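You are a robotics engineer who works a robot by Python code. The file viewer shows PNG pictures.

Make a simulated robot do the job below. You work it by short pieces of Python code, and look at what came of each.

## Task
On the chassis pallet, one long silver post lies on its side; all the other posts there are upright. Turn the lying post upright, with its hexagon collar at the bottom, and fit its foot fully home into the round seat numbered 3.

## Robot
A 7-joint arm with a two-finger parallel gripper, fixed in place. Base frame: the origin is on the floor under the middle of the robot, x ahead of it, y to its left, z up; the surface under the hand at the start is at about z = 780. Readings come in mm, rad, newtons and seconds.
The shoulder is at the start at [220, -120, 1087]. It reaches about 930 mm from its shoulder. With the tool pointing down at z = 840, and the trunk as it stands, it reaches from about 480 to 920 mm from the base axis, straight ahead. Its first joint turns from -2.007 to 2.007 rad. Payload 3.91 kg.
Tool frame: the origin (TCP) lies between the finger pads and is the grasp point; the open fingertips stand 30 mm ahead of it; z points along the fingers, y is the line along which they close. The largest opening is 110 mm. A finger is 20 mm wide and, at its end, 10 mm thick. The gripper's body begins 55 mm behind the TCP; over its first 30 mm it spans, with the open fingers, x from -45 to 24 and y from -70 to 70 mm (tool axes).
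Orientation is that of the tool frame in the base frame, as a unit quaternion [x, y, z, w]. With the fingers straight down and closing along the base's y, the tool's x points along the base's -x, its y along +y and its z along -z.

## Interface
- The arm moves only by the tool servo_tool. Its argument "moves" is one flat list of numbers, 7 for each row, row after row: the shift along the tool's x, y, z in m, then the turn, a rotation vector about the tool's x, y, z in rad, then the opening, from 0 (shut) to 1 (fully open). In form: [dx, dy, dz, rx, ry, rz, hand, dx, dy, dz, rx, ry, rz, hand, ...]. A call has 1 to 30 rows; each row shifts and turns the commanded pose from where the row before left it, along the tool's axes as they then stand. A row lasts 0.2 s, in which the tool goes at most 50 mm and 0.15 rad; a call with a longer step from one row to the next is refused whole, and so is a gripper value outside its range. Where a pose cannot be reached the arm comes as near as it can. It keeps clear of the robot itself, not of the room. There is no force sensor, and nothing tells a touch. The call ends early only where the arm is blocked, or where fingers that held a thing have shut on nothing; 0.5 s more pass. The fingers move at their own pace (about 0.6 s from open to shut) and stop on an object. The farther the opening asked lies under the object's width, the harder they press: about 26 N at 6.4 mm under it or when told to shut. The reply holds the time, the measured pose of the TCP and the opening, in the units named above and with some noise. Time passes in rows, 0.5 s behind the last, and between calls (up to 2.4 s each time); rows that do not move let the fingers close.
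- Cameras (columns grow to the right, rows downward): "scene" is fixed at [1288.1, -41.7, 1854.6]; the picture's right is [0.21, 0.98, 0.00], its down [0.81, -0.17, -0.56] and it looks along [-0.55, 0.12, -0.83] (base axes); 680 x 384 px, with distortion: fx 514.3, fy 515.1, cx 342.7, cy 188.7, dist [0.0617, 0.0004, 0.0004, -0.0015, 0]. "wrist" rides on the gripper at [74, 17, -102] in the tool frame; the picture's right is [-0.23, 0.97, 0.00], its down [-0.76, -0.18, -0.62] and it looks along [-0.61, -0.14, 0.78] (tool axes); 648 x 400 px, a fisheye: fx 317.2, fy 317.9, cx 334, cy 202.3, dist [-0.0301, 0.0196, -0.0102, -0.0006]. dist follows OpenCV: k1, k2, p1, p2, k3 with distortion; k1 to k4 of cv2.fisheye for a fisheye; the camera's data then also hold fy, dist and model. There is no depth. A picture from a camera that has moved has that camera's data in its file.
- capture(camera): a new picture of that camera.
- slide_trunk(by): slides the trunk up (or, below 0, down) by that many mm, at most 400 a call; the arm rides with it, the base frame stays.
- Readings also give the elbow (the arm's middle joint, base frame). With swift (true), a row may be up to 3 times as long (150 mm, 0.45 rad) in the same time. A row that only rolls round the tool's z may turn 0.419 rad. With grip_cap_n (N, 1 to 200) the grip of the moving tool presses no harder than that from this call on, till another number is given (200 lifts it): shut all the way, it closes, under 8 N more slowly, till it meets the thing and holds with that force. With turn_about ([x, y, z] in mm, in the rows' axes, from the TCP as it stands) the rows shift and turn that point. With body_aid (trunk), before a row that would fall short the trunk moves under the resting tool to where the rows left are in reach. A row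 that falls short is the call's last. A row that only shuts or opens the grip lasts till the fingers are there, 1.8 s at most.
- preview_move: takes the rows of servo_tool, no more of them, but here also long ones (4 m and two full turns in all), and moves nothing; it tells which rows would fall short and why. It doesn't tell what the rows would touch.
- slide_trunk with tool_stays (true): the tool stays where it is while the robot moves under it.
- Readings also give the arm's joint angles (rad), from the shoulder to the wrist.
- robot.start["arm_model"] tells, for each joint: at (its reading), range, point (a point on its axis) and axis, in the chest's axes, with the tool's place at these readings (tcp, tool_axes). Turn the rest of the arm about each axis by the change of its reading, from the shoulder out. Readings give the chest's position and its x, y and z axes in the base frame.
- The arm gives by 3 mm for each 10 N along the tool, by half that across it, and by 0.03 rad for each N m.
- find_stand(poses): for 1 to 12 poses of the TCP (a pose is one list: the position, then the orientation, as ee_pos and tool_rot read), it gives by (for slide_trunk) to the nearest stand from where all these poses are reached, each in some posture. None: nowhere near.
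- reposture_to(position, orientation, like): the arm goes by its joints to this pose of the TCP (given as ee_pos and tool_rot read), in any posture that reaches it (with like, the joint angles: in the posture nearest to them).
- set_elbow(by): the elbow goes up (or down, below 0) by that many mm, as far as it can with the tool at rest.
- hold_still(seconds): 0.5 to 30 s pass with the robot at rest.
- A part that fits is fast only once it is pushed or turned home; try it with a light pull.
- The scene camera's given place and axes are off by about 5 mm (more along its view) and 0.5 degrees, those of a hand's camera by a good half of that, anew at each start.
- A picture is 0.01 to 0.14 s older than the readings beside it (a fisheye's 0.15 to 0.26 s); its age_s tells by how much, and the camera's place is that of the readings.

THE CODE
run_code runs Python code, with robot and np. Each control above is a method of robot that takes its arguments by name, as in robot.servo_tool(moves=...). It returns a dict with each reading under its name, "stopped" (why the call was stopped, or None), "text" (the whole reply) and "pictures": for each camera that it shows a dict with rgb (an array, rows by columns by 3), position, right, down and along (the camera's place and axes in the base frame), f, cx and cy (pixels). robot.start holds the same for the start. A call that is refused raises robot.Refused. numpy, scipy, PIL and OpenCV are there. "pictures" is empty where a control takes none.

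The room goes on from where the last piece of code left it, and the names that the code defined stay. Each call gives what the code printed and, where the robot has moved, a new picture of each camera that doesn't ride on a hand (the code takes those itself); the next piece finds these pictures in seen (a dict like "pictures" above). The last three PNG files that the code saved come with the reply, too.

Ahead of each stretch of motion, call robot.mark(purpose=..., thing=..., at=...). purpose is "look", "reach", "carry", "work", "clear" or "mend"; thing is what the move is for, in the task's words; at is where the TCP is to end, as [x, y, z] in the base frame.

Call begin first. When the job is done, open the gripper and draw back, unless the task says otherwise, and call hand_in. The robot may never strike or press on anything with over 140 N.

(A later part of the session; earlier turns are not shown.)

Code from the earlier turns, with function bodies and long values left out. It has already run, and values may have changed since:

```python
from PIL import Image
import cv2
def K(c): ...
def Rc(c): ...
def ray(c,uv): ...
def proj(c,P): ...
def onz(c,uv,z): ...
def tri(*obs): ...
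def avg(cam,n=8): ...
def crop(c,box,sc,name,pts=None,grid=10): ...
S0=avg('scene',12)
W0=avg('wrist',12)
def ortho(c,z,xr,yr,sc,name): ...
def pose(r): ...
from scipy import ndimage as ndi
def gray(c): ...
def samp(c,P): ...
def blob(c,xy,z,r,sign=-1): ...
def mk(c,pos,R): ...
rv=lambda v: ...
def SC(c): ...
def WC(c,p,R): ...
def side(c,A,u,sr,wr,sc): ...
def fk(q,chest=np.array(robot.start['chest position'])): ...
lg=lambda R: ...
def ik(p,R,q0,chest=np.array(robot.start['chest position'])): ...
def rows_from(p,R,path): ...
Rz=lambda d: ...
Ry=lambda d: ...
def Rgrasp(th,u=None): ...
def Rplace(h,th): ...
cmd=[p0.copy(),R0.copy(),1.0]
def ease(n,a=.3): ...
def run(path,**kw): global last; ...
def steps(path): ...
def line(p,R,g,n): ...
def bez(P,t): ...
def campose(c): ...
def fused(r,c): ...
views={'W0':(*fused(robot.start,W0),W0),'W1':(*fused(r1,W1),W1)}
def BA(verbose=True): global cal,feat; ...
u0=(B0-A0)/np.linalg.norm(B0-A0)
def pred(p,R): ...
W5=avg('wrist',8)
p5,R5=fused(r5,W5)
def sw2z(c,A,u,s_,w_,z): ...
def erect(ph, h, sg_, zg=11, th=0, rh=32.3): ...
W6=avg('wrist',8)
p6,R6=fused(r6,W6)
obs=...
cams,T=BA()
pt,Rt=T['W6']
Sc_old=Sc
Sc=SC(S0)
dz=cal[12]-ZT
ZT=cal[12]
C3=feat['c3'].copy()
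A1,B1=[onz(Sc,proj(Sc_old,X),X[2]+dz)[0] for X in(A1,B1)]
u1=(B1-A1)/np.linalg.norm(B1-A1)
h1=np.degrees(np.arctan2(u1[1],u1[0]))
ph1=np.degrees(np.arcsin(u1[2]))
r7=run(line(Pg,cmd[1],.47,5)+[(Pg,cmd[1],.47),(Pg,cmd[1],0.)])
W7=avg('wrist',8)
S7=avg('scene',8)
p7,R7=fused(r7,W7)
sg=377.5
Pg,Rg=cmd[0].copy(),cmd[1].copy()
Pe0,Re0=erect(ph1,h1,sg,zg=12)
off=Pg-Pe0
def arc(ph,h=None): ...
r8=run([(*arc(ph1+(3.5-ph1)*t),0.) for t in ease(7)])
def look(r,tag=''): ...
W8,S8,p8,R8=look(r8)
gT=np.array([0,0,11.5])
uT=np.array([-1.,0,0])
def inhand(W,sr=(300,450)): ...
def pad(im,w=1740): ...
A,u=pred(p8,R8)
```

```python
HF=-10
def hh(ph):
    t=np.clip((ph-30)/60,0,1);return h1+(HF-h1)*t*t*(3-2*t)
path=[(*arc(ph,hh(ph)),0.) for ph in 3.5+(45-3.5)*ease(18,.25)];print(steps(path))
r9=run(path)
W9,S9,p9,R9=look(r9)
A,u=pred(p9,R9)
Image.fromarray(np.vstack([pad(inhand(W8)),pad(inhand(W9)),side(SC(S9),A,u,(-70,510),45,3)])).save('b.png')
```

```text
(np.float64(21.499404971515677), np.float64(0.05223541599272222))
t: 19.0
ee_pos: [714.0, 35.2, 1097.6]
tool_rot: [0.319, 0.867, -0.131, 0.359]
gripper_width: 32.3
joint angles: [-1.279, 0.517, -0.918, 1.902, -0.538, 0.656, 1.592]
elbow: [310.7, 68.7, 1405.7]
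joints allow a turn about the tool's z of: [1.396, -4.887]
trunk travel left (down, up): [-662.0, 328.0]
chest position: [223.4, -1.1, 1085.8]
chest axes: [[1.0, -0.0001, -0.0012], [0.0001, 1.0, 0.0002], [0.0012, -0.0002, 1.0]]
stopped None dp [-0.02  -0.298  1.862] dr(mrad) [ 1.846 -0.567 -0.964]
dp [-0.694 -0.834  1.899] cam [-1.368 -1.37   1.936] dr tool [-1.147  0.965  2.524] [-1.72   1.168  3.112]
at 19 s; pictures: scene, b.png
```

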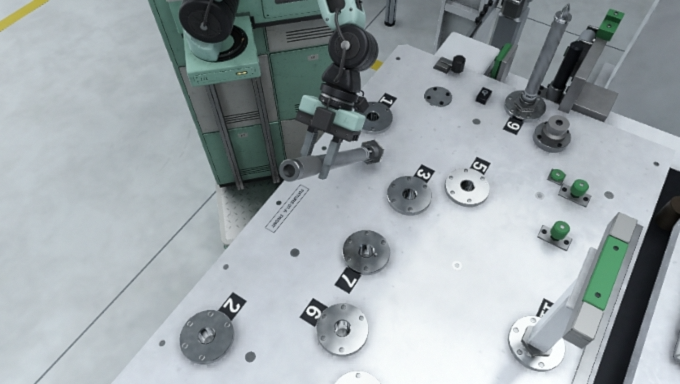

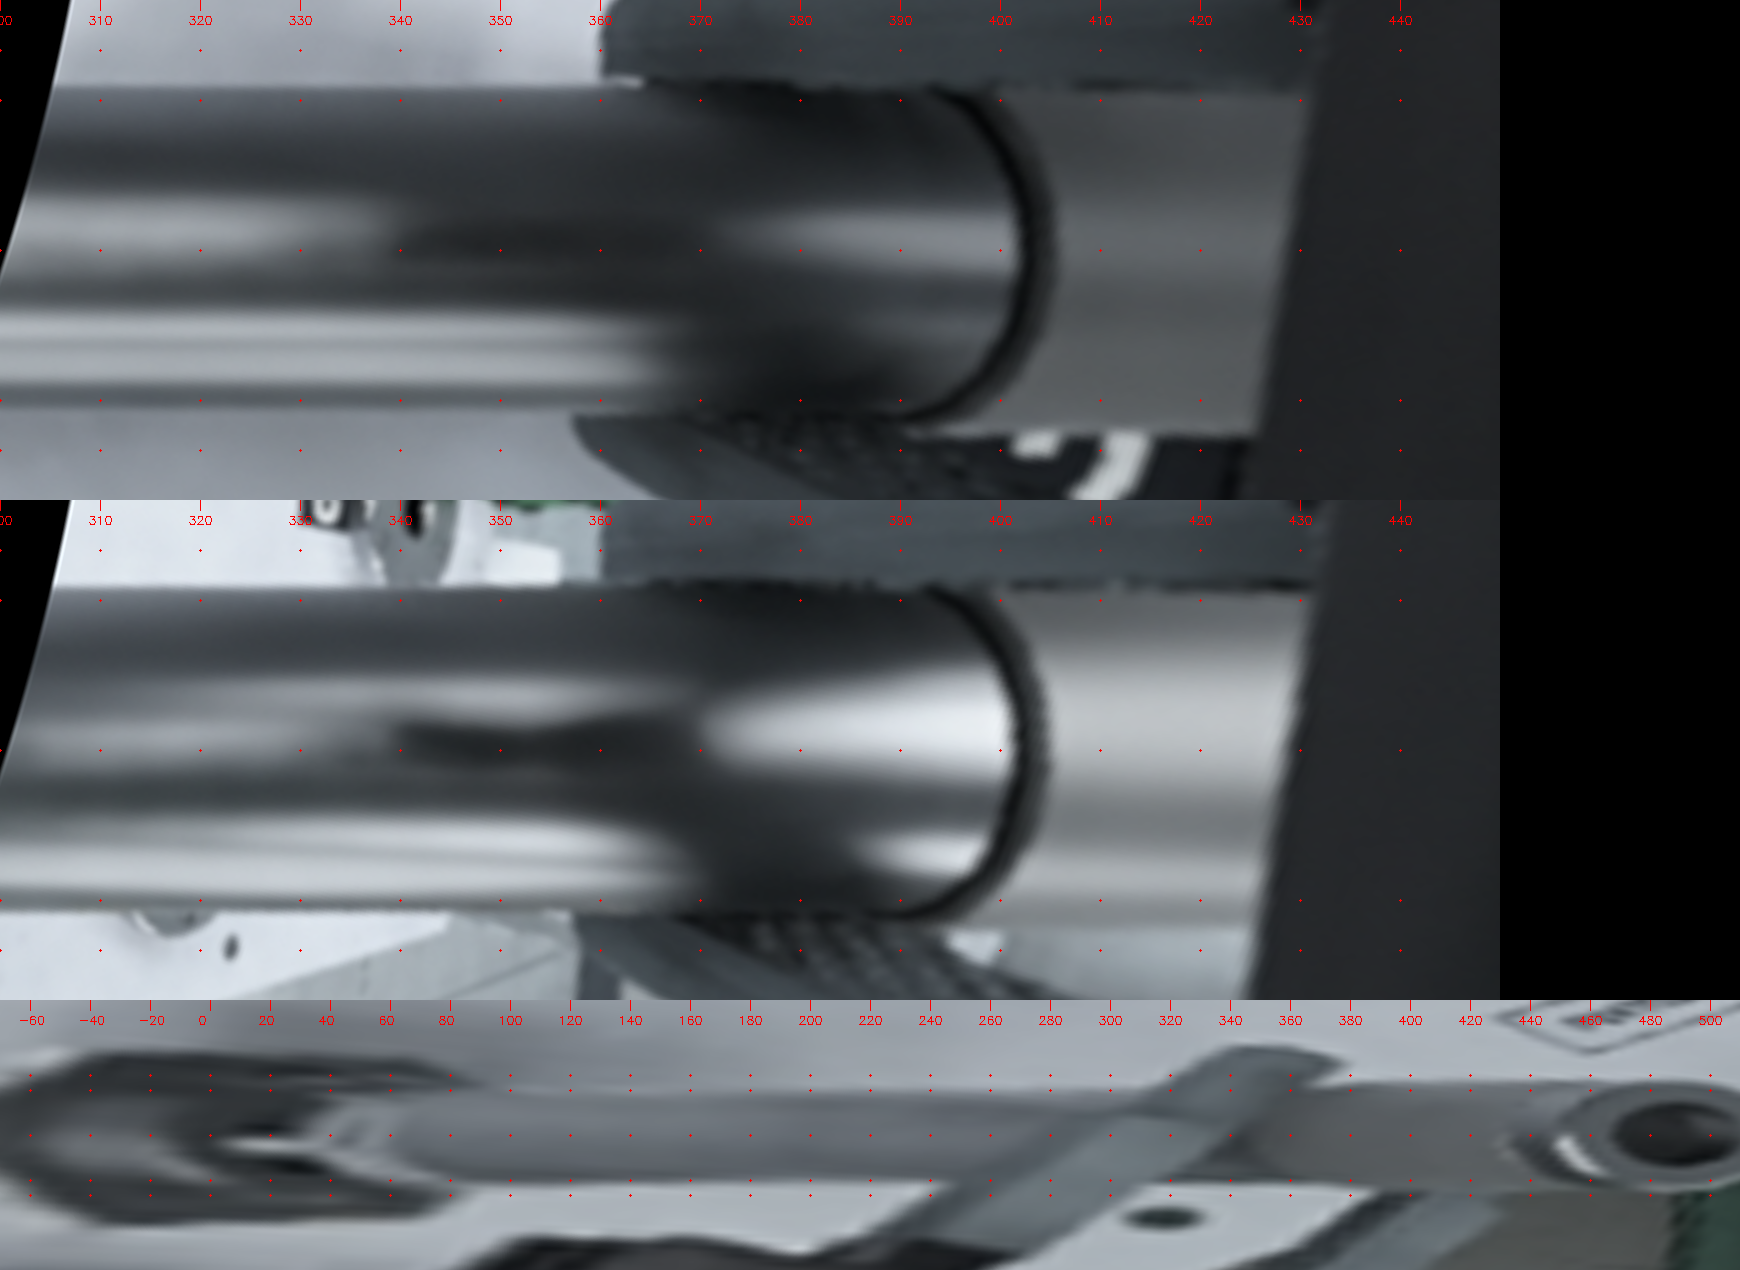

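```python
path=[]
for t in ease(22,.28):
    ph=45+45*t;p,R=arc(ph,hh(ph));path.append((p-[0,0,1.0*t],R,0.))
print(steps(path));pv=robot.preview_move(moves=rows_from(cmd[0],cmd[1],path))['text'];print(pv)
assert pv.startswith('every')
r10=run(path)
W10,S10,p10,R10=look(r10)
A,u=pred(p10,R10);print(A,u)
Image.fromarray(np.vstack([pad(inhand(W9)),pad(inhand(W10)),side(SC(S10),A,u,(-70,510),45,3)])).save('b.png')
crop(S10,(310,0,430,175),7,'a.png',proj(Sc,[A+u*s_ for s_ in(-47,0,13,50,78,386,486)]))
```

```text
(np.float64(20.87325394984391), np.float64(0.060174141979624236))
every row is in reach
t: 25.3
ee_pos: [471.6, 225.5, 1206.5]
tool_rot: [0.063, 0.7, -0.061, 0.708]
gripper_width: 32.3
joint angles: [-1.124, 0.298, 0.365, 2.178, -1.583, 1.712, 2.464]
elbow: [270.4, 17.4, 1447.4]
joints allow a turn about the tool's z of: [0.524, -5.411]
trunk travel left (down, up): [-662.0, 328.0]
chest position: [221.1, 0.1, 1087.3]
chest axes: [[1.0, 0.0, -0.0004], [0.0, 1.0, 0.0001], [0.0004, -0.0001, 1.0]]
stopped None dp [-2.782  2.687  4.399] dr(mrad) [  1.648 -11.668  -1.156]
dp [-3.342  3.222  5.169] cam [-3.902  3.758  5.939] dr tool [  0.6   -10.775   4.491] [  0.047 -10.346   5.334]
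[486.609 225.063 829.917] [-0.011 -0.003  1.   ]
at 25 s; pictures: scene, b.png, a.png
```

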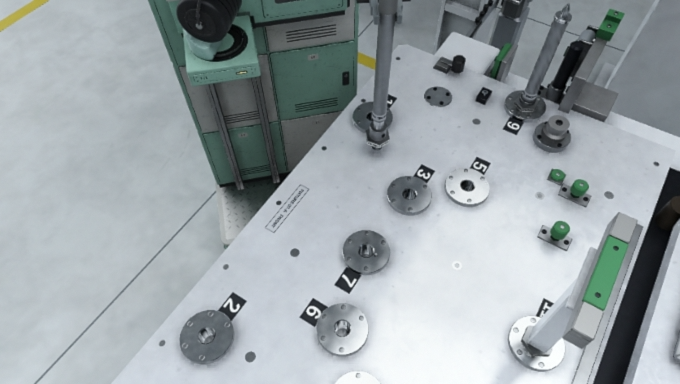

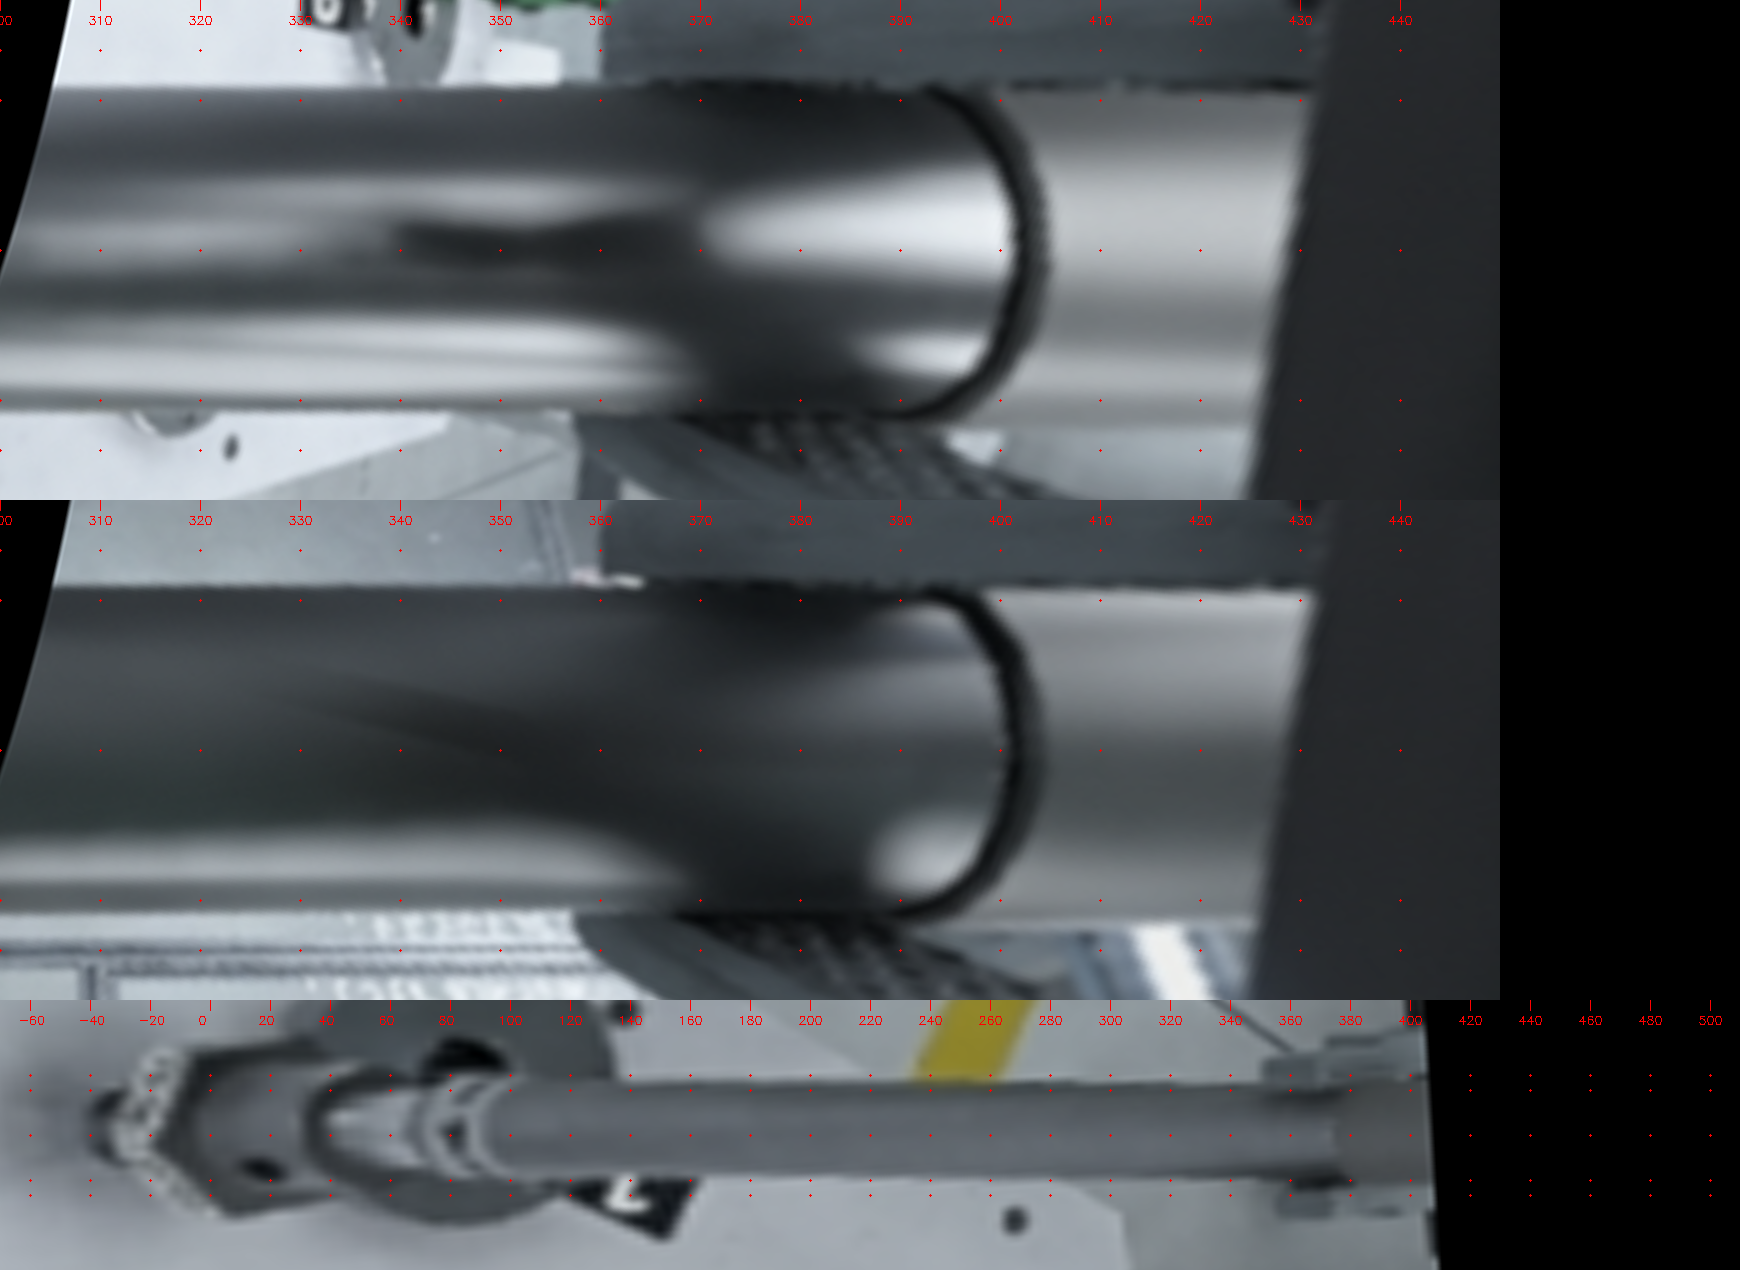

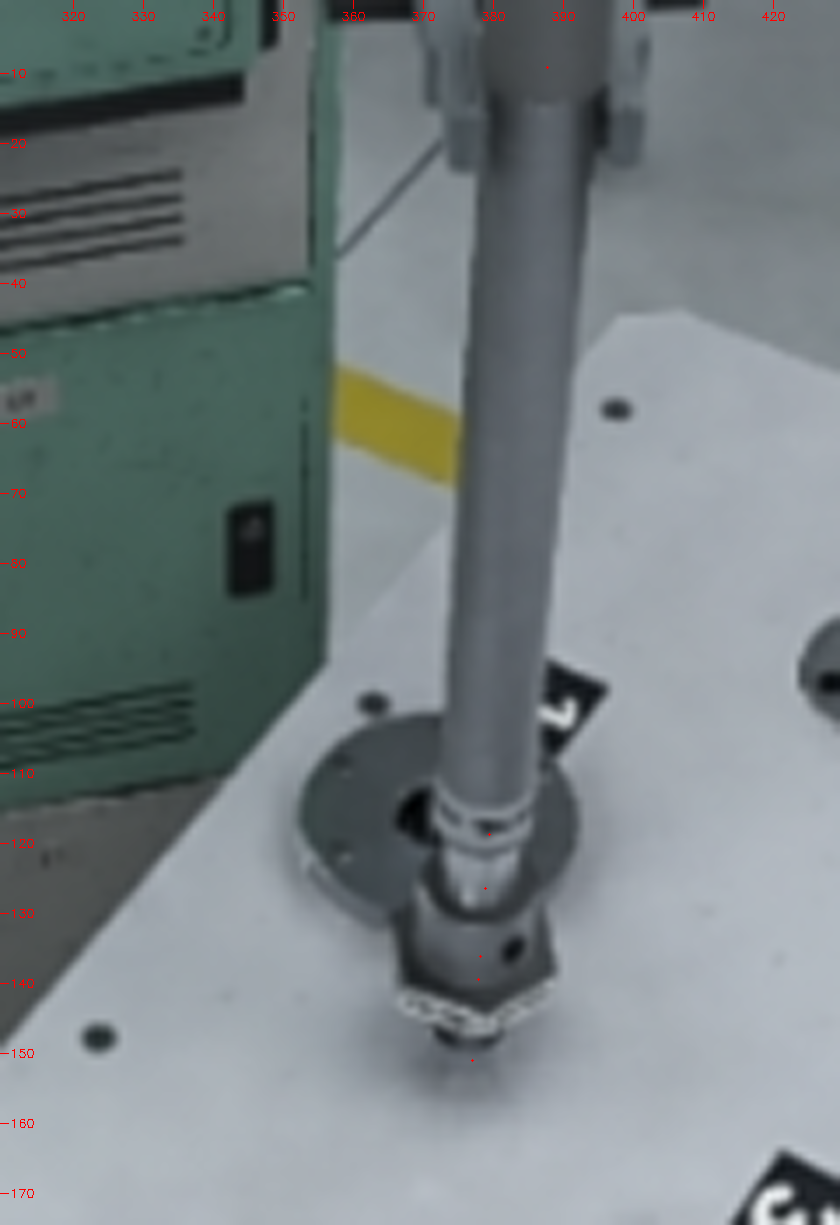

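```python
a,A_=cmd[0].copy(),cmd[1].copy();e=np.r_[(C3-A)[:2],0];e/=np.linalg.norm(e)
path=[(bez([a,a+[0,0,26],a+[0,0,31]+e*14],t),A_,0.) for t in ease(8)]
r11=run(path)
W11,S11,p11,R11=look(r11)
A,u=pred(p11,R11);print(A,u)
Image.fromarray(np.vstack([pad(inhand(W10)),pad(inhand(W11)),side(SC(S11),A,u,(-70,510),45,3)])).save('b.png')
crop(S11,(340,85,420,170),12,'a.png',proj(Sc,[A+u*s_ for s_ in(-47,0,13,50,78,386,486)]))
```

```text
t: 27.3
ee_pos: [487.0, 228.2, 1231.5]
tool_rot: [0.063, 0.706, -0.062, 0.703]
gripper_width: 32.3
joint angles: [-1.058, 0.253, 0.396, 2.135, -1.6, 1.674, 2.37]
elbow: [272.0, 1.5, 1448.3]
joints allow a turn about the tool's z of: [0.524, -5.236]
trunk travel left (down, up): [-662.0, 328.0]
chest position: [221.3, -0.3, 1087.2]
chest axes: [[1.0, 0.0, -0.001], [0.0, 1.0, -0.0002], [0.001, 0.0002, 1.0]]
stopped None dp [-0.901  1.748 -1.601] dr(mrad) [ 1.594  3.958 -2.439]
dp [-1.185  1.938 -0.907] cam [-1.469  2.128 -0.214] dr tool [1.957 4.827 1.398] [1.475 5.479 1.914]
[496.28  227.279 854.641] [ 0.005 -0.002  1.   ]
at 27 s; pictures: scene, b.png, a.png
```

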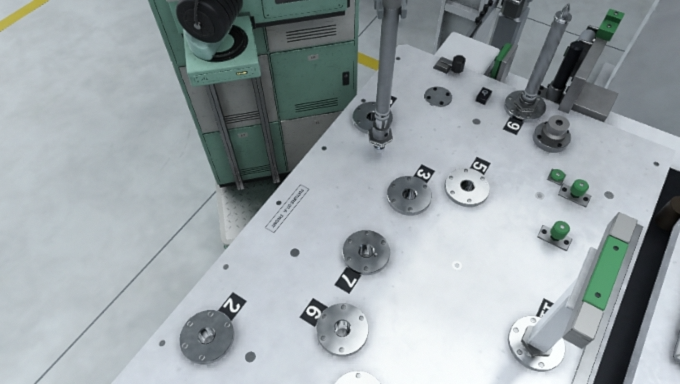

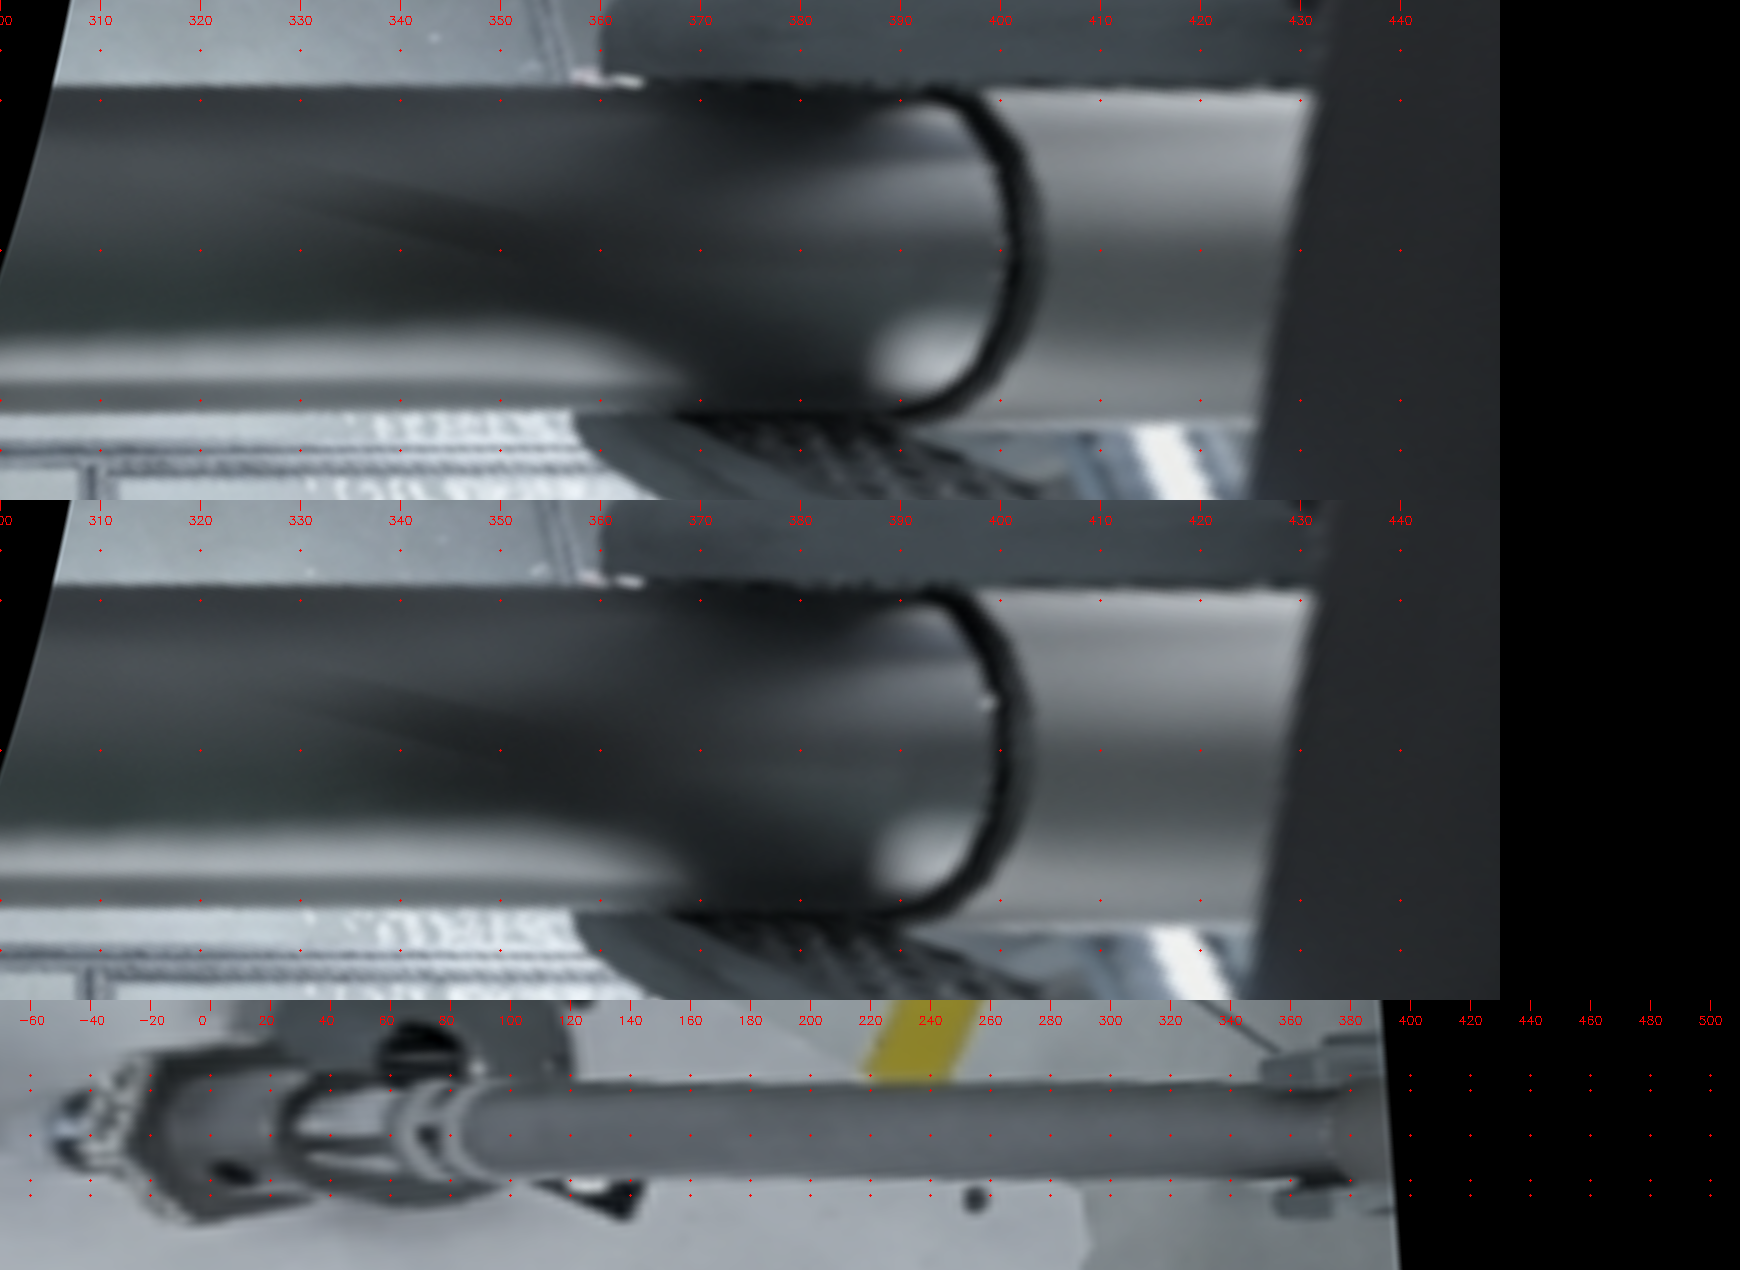

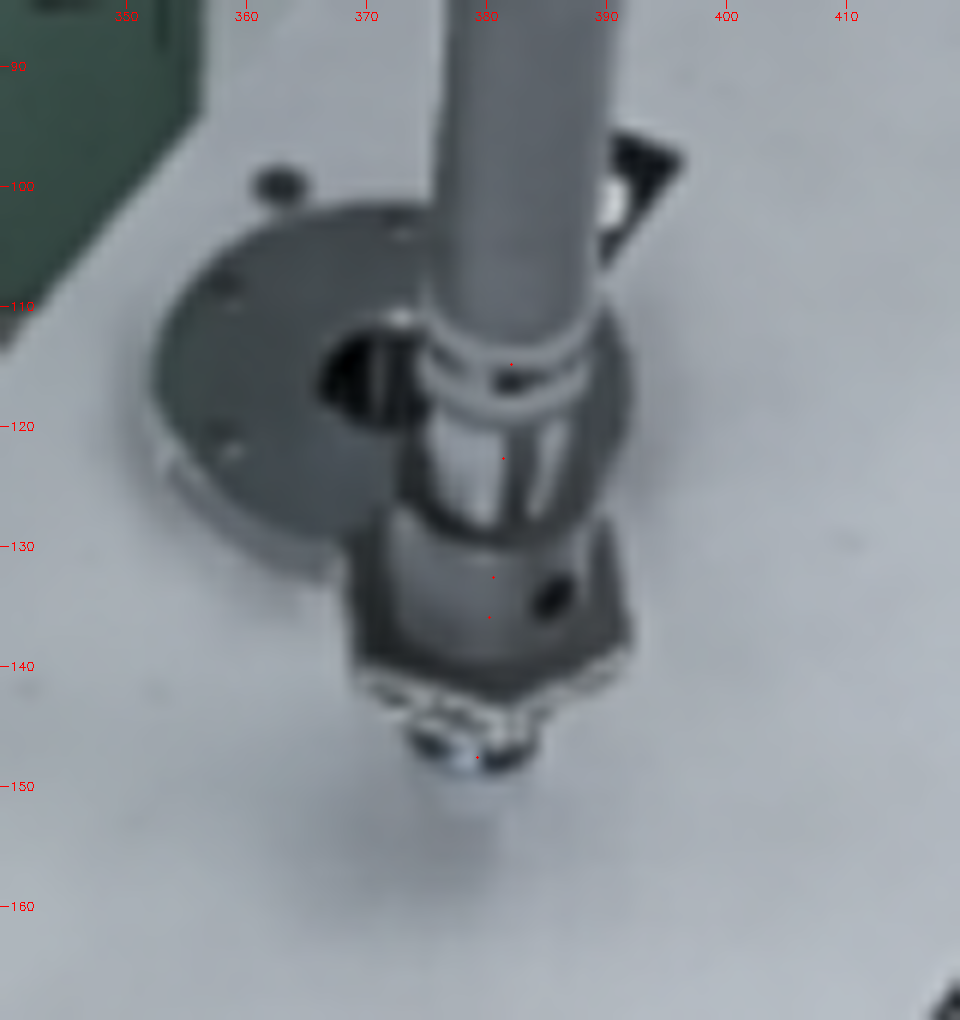

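```python
def basis(u):
    a=np.array([1.,0,0]) if abs(u[2])>.7 else np.cross(u,[0,0,1.]);a=a-u*(a@u);a/=np.linalg.norm(a);return a,np.cross(u,a)
DIM=dict(Rh=32.3,sh=13.,rb=20.,sb=50.,l0=83.5,l1=104.5)
def curves(A,u,psi,c,D=None):
    D=D or DIM;a,b=basis(u);v=c['position']-A;tv=np.arctan2(v@b,v@a);out={}
    P=lambda s_,r,t:A+np.multiply.outer(s_+0*t,u)+r*(np.multiply.outer(np.cos(t),a)+np.multiply.outer(np.sin(t),b))
    tt=tv+np.linspace(-1.4,1.4,21)
    out['boss']=P(D['sb'],D['rb'],tt);out['boss0']=P(D['sh'],D['rb'],tt);out['l0']=P(D['l0'],16.2,tt);out['l1']=P(D['l1'],16.2,tt);out['neck']=P(D['sb'],14,tt);out['tip']=P(-44,15,tt);out['gr']=P(-31,15,tt)
    for k in range(6):
        t=psi+np.array([k,k+1])*np.pi/3;vis=np.cos(t.mean()-tv);f=np.linspace(0,1,9)[:,None]
        for nm,s_ in(('ht',D['sh']),('hb',0)):
            if vis>(-.3 if nm=='ht' else .2): E=P(s_,D['Rh'],t);out[nm+str(k)]=E[0]*(1-f)+E[1]*f
    for sn in(-1,1): out['sh%d'%sn]=P(np.linspace(110,340,30),16,np.full(30,tv+sn*np.pi/2))
    return out
def over(c,box,sc,cv,extra=()):
    x0,y0,x1,y1=box;im=cv2.resize(np.ascontiguousarray(c['rgb'][y0:y1,x0:x1]),None,fx=sc,fy=sc,interpolation=cv2.INTER_CUBIC)
    for col,L in(((255,0,0),cv.values()),((0,255,0),extra)):
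        for P in L:
            q=((proj(c,P)-[x0,y0]+.5)*sc-.5);cv2.polylines(im,[np.round(q*16).astype(np.int32)],False,col,1,cv2.LINE_AA,4)
    return im
Wc=WC(W0,*T['W0'])
hx=np.array([tri((Sc,a),(Wc,b))[0] for a,b in [((359.0,151.8),(188.3,37.8)),((356.2,155.2),(184,47.8)),((369.6,157.0),(213.3,49.5)),((367,160.8),(209.8,60.7))]]);print(hx,hx[:,2].mean()-ZT)
B0=onz(Sc,[(243,323.3)],ZT+17.5)[0];A0=hx.mean(0)-[0,0,28]-u0*7.2;u0=(B0-A0)/np.linalg.norm(B0-A0)
Image.fromarray(np.hstack([over(Wc,(160,0,250,130),7,curves(A0,u0,0,Wc)),over(Sc,(325,135,385,200),14,curves(A0,u0,0,Sc))])).save('a.png')
def score(c,cv):
    g=gray(c);tot=0
    for k,P in cv.items():
        if k in('tip','gr','neck','boss0') or k[:2]=='hb':continue
        q=proj(c,P);t=np.gradient(q,axis=0);L=np.linalg.norm(t,axis=1);n=np.c_[t[:,1],-t[:,0]]/L[:,None]
        f=lambda z:ndi.map_coordinates(c['gs'],[z[:,1],z[:,0]],order=3,prefilter=False)
        d=f(q+.5*n)-f(q-.5*n);tot+=(np.abs(d)*L).sum()*(.3 if k[:2]=='sh' else 1)
    return tot
from scipy.optimize import minimize
def fitpost(S,p,R,Az,psi0=None,xy0=None):
    c=SC(S);c['gs']=ndi.spline_filter(gray(c),3);Gp=p+R@gT
    def mkp(x): A=np.r_[x[:2],Az];u=Gp-A;return A,u/np.linalg.norm(u),x[2]/30
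    f=lambda x:-score(c,curves(*mkp(x),c));best=None
    xy0=pred(p,R)[0][:2] if xy0 is None else xy0
    for d in(-6,-3,0,3,6):
        for ps in([psi0] if psi0 is not None else np.radians([-20,-5,10,25])):
            x=np.r_[xy0+d*np.array([.92,-.38]),ps*30];o=minimize(f,x,method='Nelder-Mead',options=dict(initial_simplex=np.vstack([x,x+np.eye(3)]),xatol=.05,fatol=1))
            if best is None or o.fun<best.fun:best=o
    return (*mkp(best.x),-best.fun)
F10=fitpost(S10,p10,R10,ZT+47);F11=fitpost(S11,p11,R11,ZT+47+25-1.3-.2);print(F10,F11,sep='\n')
Image.fromarray(np.hstack([over(SC(S_),(355,100,405,160),16,curves(*F[:3],Sc)) for S_,F in((S10,F10),(S11,F11))])).save('b.png')
```

```text
[[520.013 167.434 837.133]
 [528.169 158.373 836.236]
 [541.849 189.111 837.455]
 [551.548 180.513 836.619]] 57.20308546158094
(array([477.516, 224.809, 826.658]), array([ 0.013, -0.002,  1.   ]), np.float64(0.9159251664259536), np.float64(5596.64443097828))
(array([494.808, 225.595, 850.158]), array([0.008, 0.002, 1.   ]), np.float64(-0.15064809638873708), np.float64(5516.048396004186))
at 27 s; pictures: a.png, b.png
```

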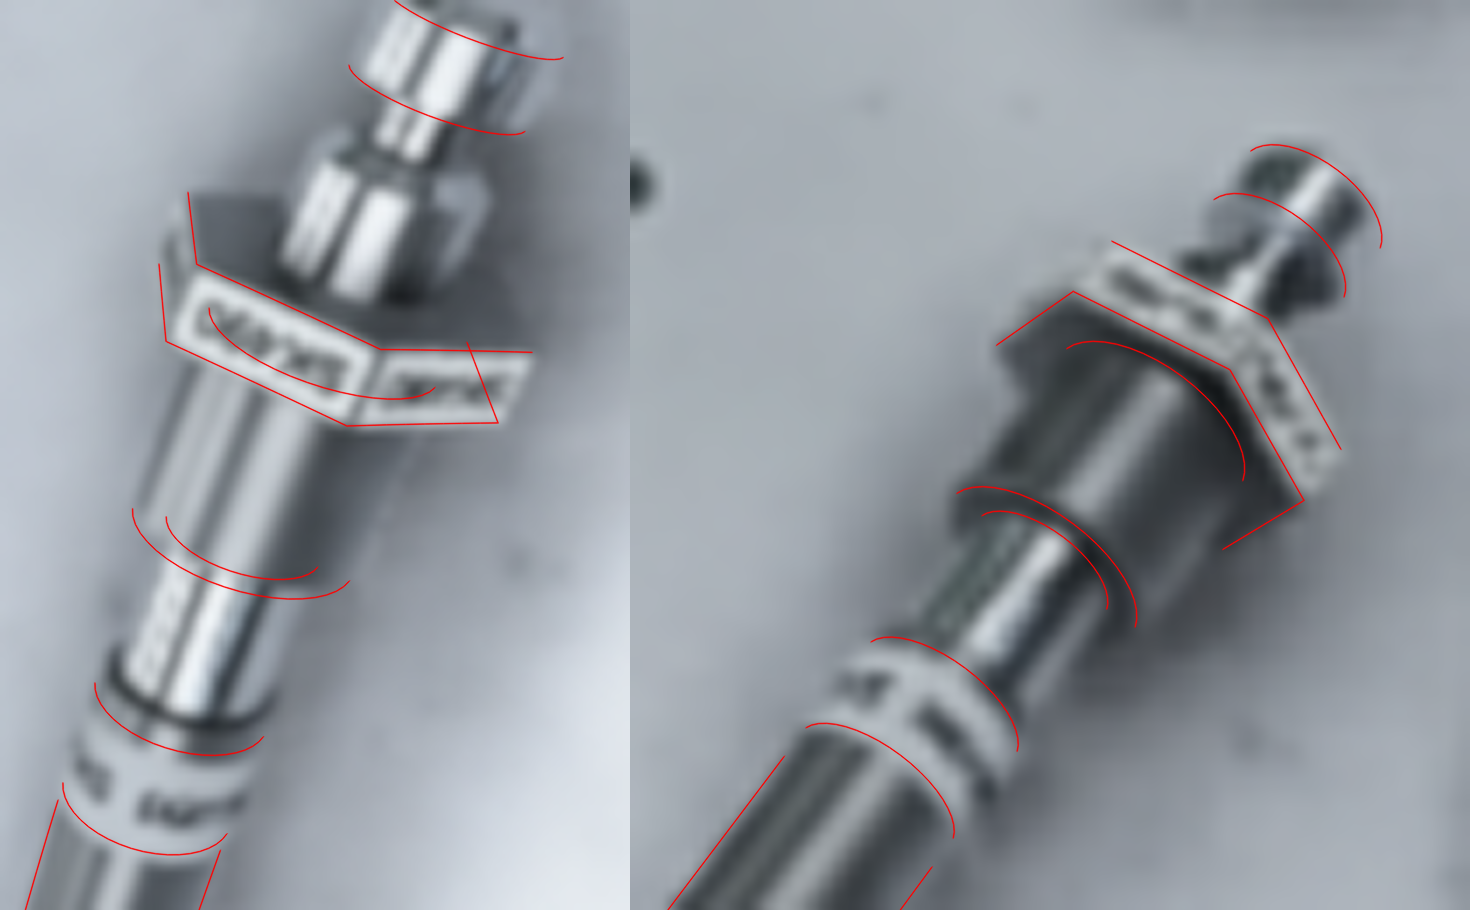

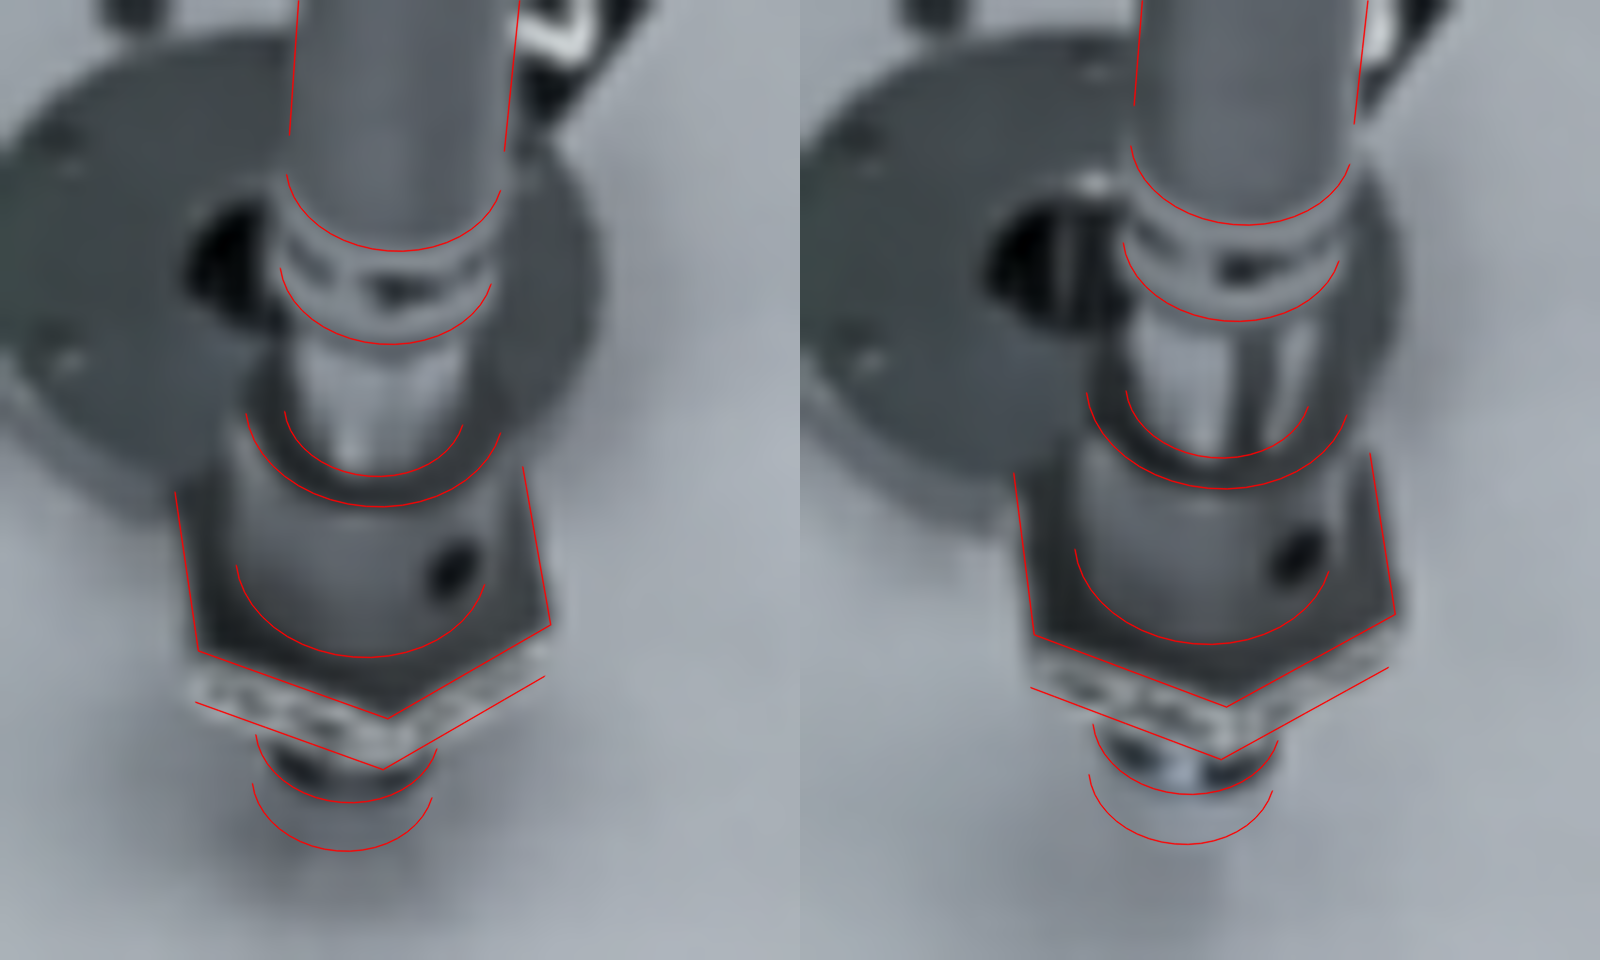

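```python
sg=379.8;LF=48.5
a,A_=cmd[0].copy(),cmd[1].copy()
Rf=Rz(20)@A_@Ry(-.25)
dev=p11-a
Pf=np.r_[C3[:2],0]-Rf@gT*[1,1,0]-np.r_[dev[:2],0]*.7+[0,0,a[2]]
path=[(a+(Pf-a)*t,A_@rv(t*lg(A_.T@Rf)),0.) for t in ease(14,.5)]
print(Pf,steps(path));pv=robot.preview_move(moves=rows_from(cmd[0],cmd[1],path+[(Pf-[0,0,75],Rf,0.)]))['text'];print(pv)
assert pv.startswith('every')
robot.mark(purpose='carry',thing='the silver post to seat 3',at=[float(v) for v in Pf-[0,0,60]])
r12=run(path)
W12,S12,p12,R12=look(r12)
A,u=pred(p12,R12);print(A,u)
F12=fitpost(S12,p12,R12,A[2]-.6);print(F12,'tip-C3',F12[0]-F12[1]*LF-C3)
circ=lambda c,r:c+r*np.c_[np.cos(np.linspace(0,2*np.pi,60)),np.sin(np.linspace(0,2*np.pi,60)),np.zeros(60)]
ex=[circ(C3,18),circ(C3,55)]
Image.fromarray(np.vstack([inhand(W11),inhand(W12)])).save('a.png')
Image.fromarray(np.hstack([over(SC(S11),(382,145,437,220),15,{},ex),over(SC(S12),(382,145,437,220),15,curves(*F12[:3],Sc),ex)])).save('b.png')
```

```text
[ 627.79   262.534 1233.101] (np.float64(16.074937304590723), np.float64(0.03884358795935047))
every row is in reach
t: 31.5
ee_pos: [625.9, 263.1, 1233.3]
tool_rot: [-0.065, 0.704, 0.057, 0.705]
gripper_width: 32.3
joint angles: [-0.81, 0.271, 0.269, 2.091, -2.122, 1.155, 2.438]
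elbow: [307.1, -14.5, 1445.9]
joints allow a turn about the tool's z of: [0.524, -5.585]
trunk travel left (down, up): [-662.0, 328.0]
chest position: [221.6, -0.3, 1087.2]
chest axes: [[1.0, 0.0, -0.0013], [0.0, 1.0, -0.0002], [0.0013, 0.0002, 1.0]]
stopped None dp [-1.89   0.566  0.199] dr(mrad) [-12.025   1.704  -1.82 ]
dp [-1.892  0.479  0.411] cam [-1.895  0.393  0.623] dr tool [ 1.47   5.928 -9.491] [ 1.169  8.089 -7.428]
[637.188 261.389 853.709] [0.    0.009 1.   ]
(array([636.103, 260.543, 853.109]), array([0.003, 0.012, 1.   ]), np.float64(0.28697930320278453), np.float64(5910.358472416674)) tip-C3 [-2.326 -5.913 13.475]
at 31 s; pictures: scene, a.png, b.png
```

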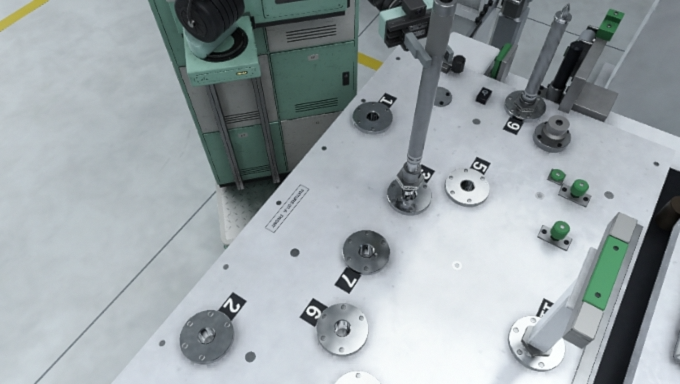

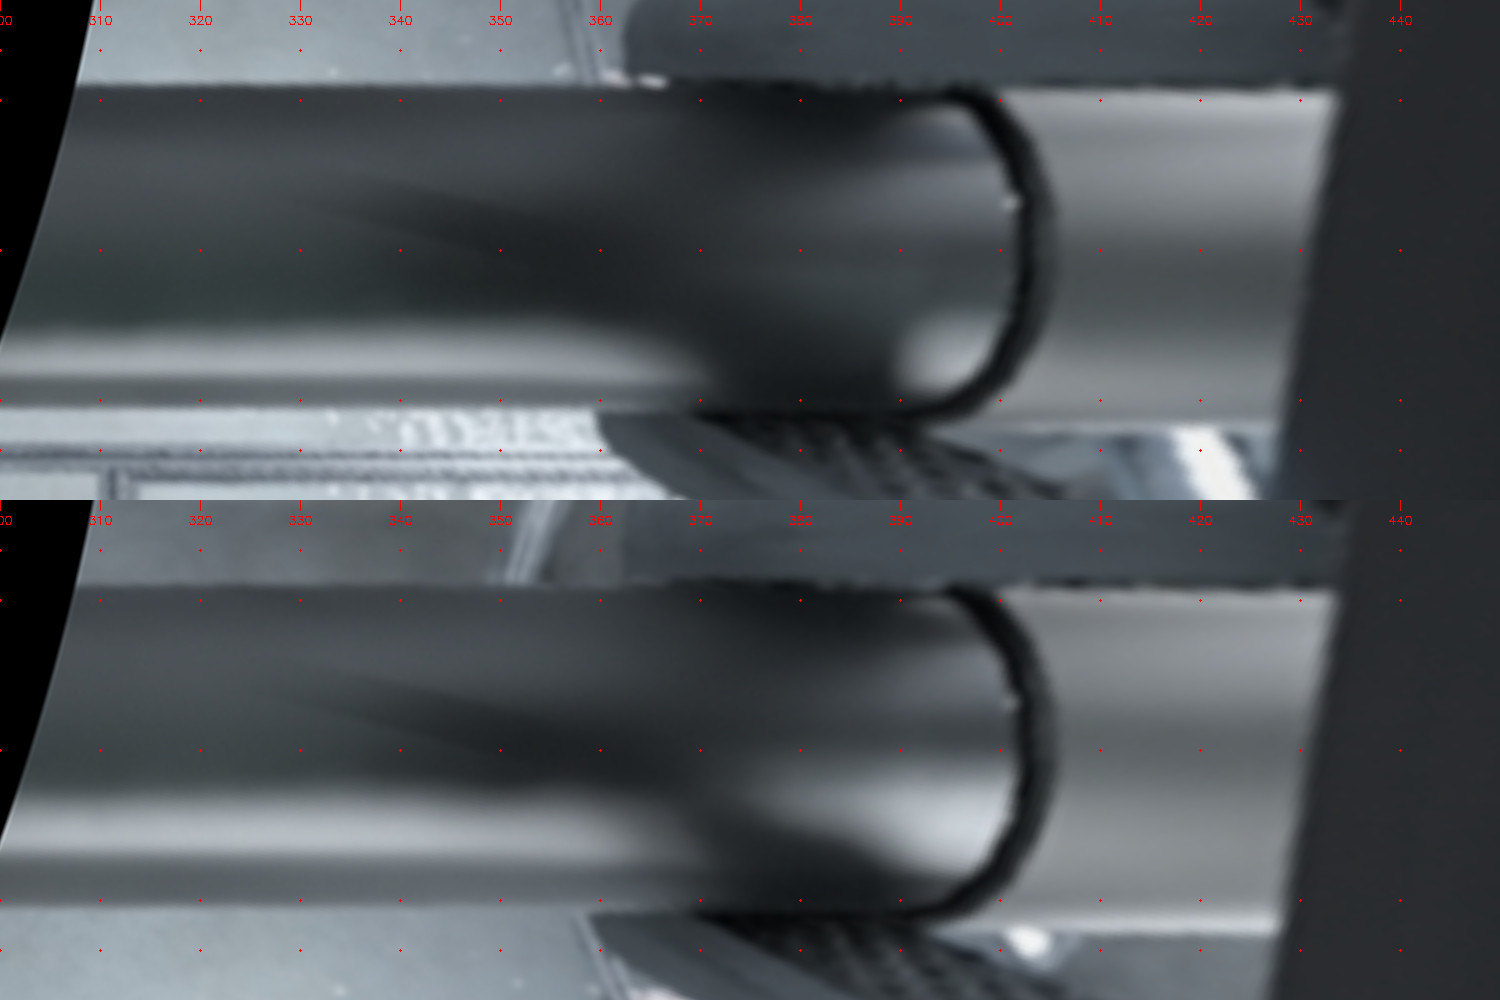

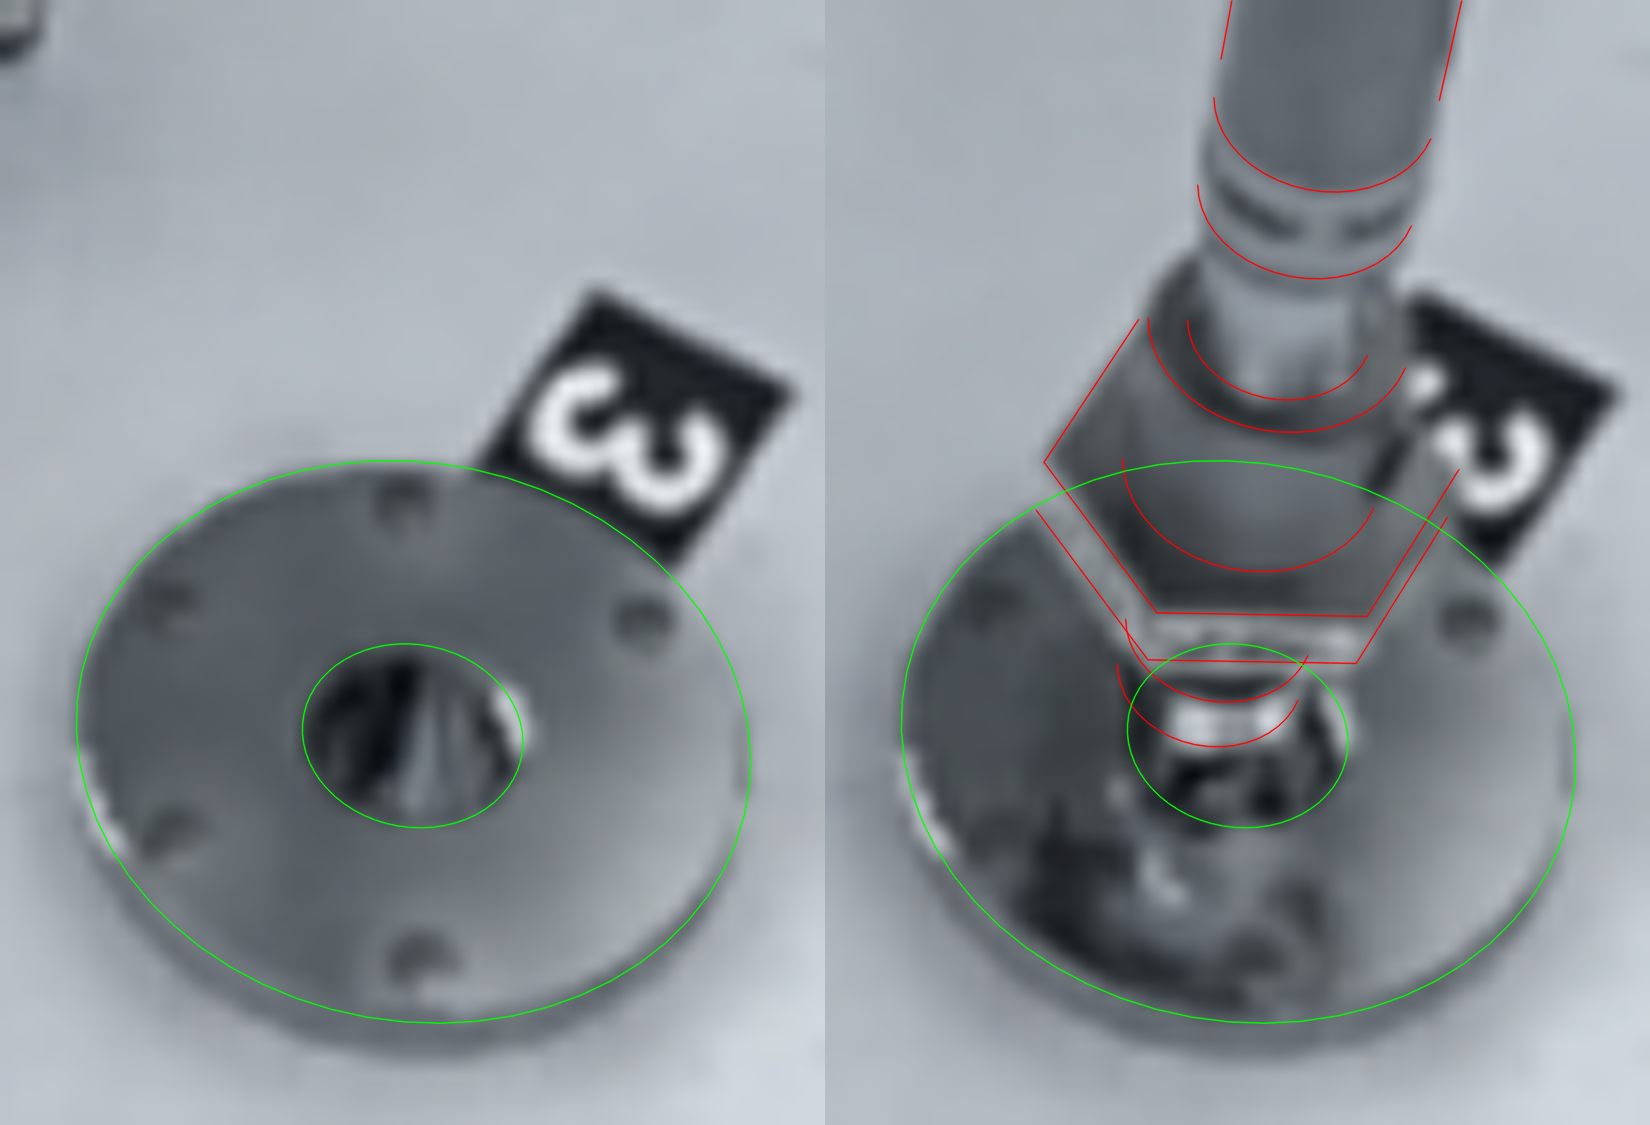

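```python
r13=run(line(cmd[0]+[1.3,1.3,-9.5],rv([.0105,-.002,0])@cmd[1],0.,6))
W13,S13,p13,R13=look(r13)
A,u=pred(p13,R13);print(A,u)
F13=fitpost(S13,p13,R13,A[2]-.6,F12[2]);print(F13,'tip-C3',F13[0]-F13[1]*LF-C3)
Image.fromarray(np.hstack([over(SC(S13),(382,145,437,220),15,{}),over(SC(S13),(382,145,437,220),15,curves(*F13[:3],Sc),ex)])).save('b.png')
```

```text
t: 33.1
ee_pos: [628.1, 264.3, 1222.2]
tool_rot: [-0.059, 0.702, 0.063, 0.707]
gripper_width: 32.3
joint angles: [-0.81, 0.297, 0.269, 2.1, -2.145, 1.183, 2.484]
elbow: [314.6, -9.6, 1440.4]
joints allow a turn about the tool's z of: [0.524, -5.585]
trunk travel left (down, up): [-662.0, 328.0]
chest position: [221.7, -0.2, 1087.1]
chest axes: [[1.0, 0.0, -0.0014], [0.0, 1.0, -0.0003], [0.0014, 0.0003, 1.0]]
stopped None dp [-0.99   0.466 -1.401] dr(mrad) [-5.125 -0.442 -1.794]
dp [-1.724  0.516 -1.04 ] cam [-2.458  0.565 -0.68 ] dr tool [ 0.509  1.001 -3.798] [-0.738  1.566 -2.458]
[640.884 269.177 842.858] [-0.006 -0.007  1.   ]
(array([640.456, 267.984, 842.258]), array([-0.005, -0.004,  1.   ]), np.float64(0.2995794302072172), np.float64(5523.601868760585)) tip-C3 [2.396 2.306 2.621]
at 33 s; pictures: scene, b.png
```

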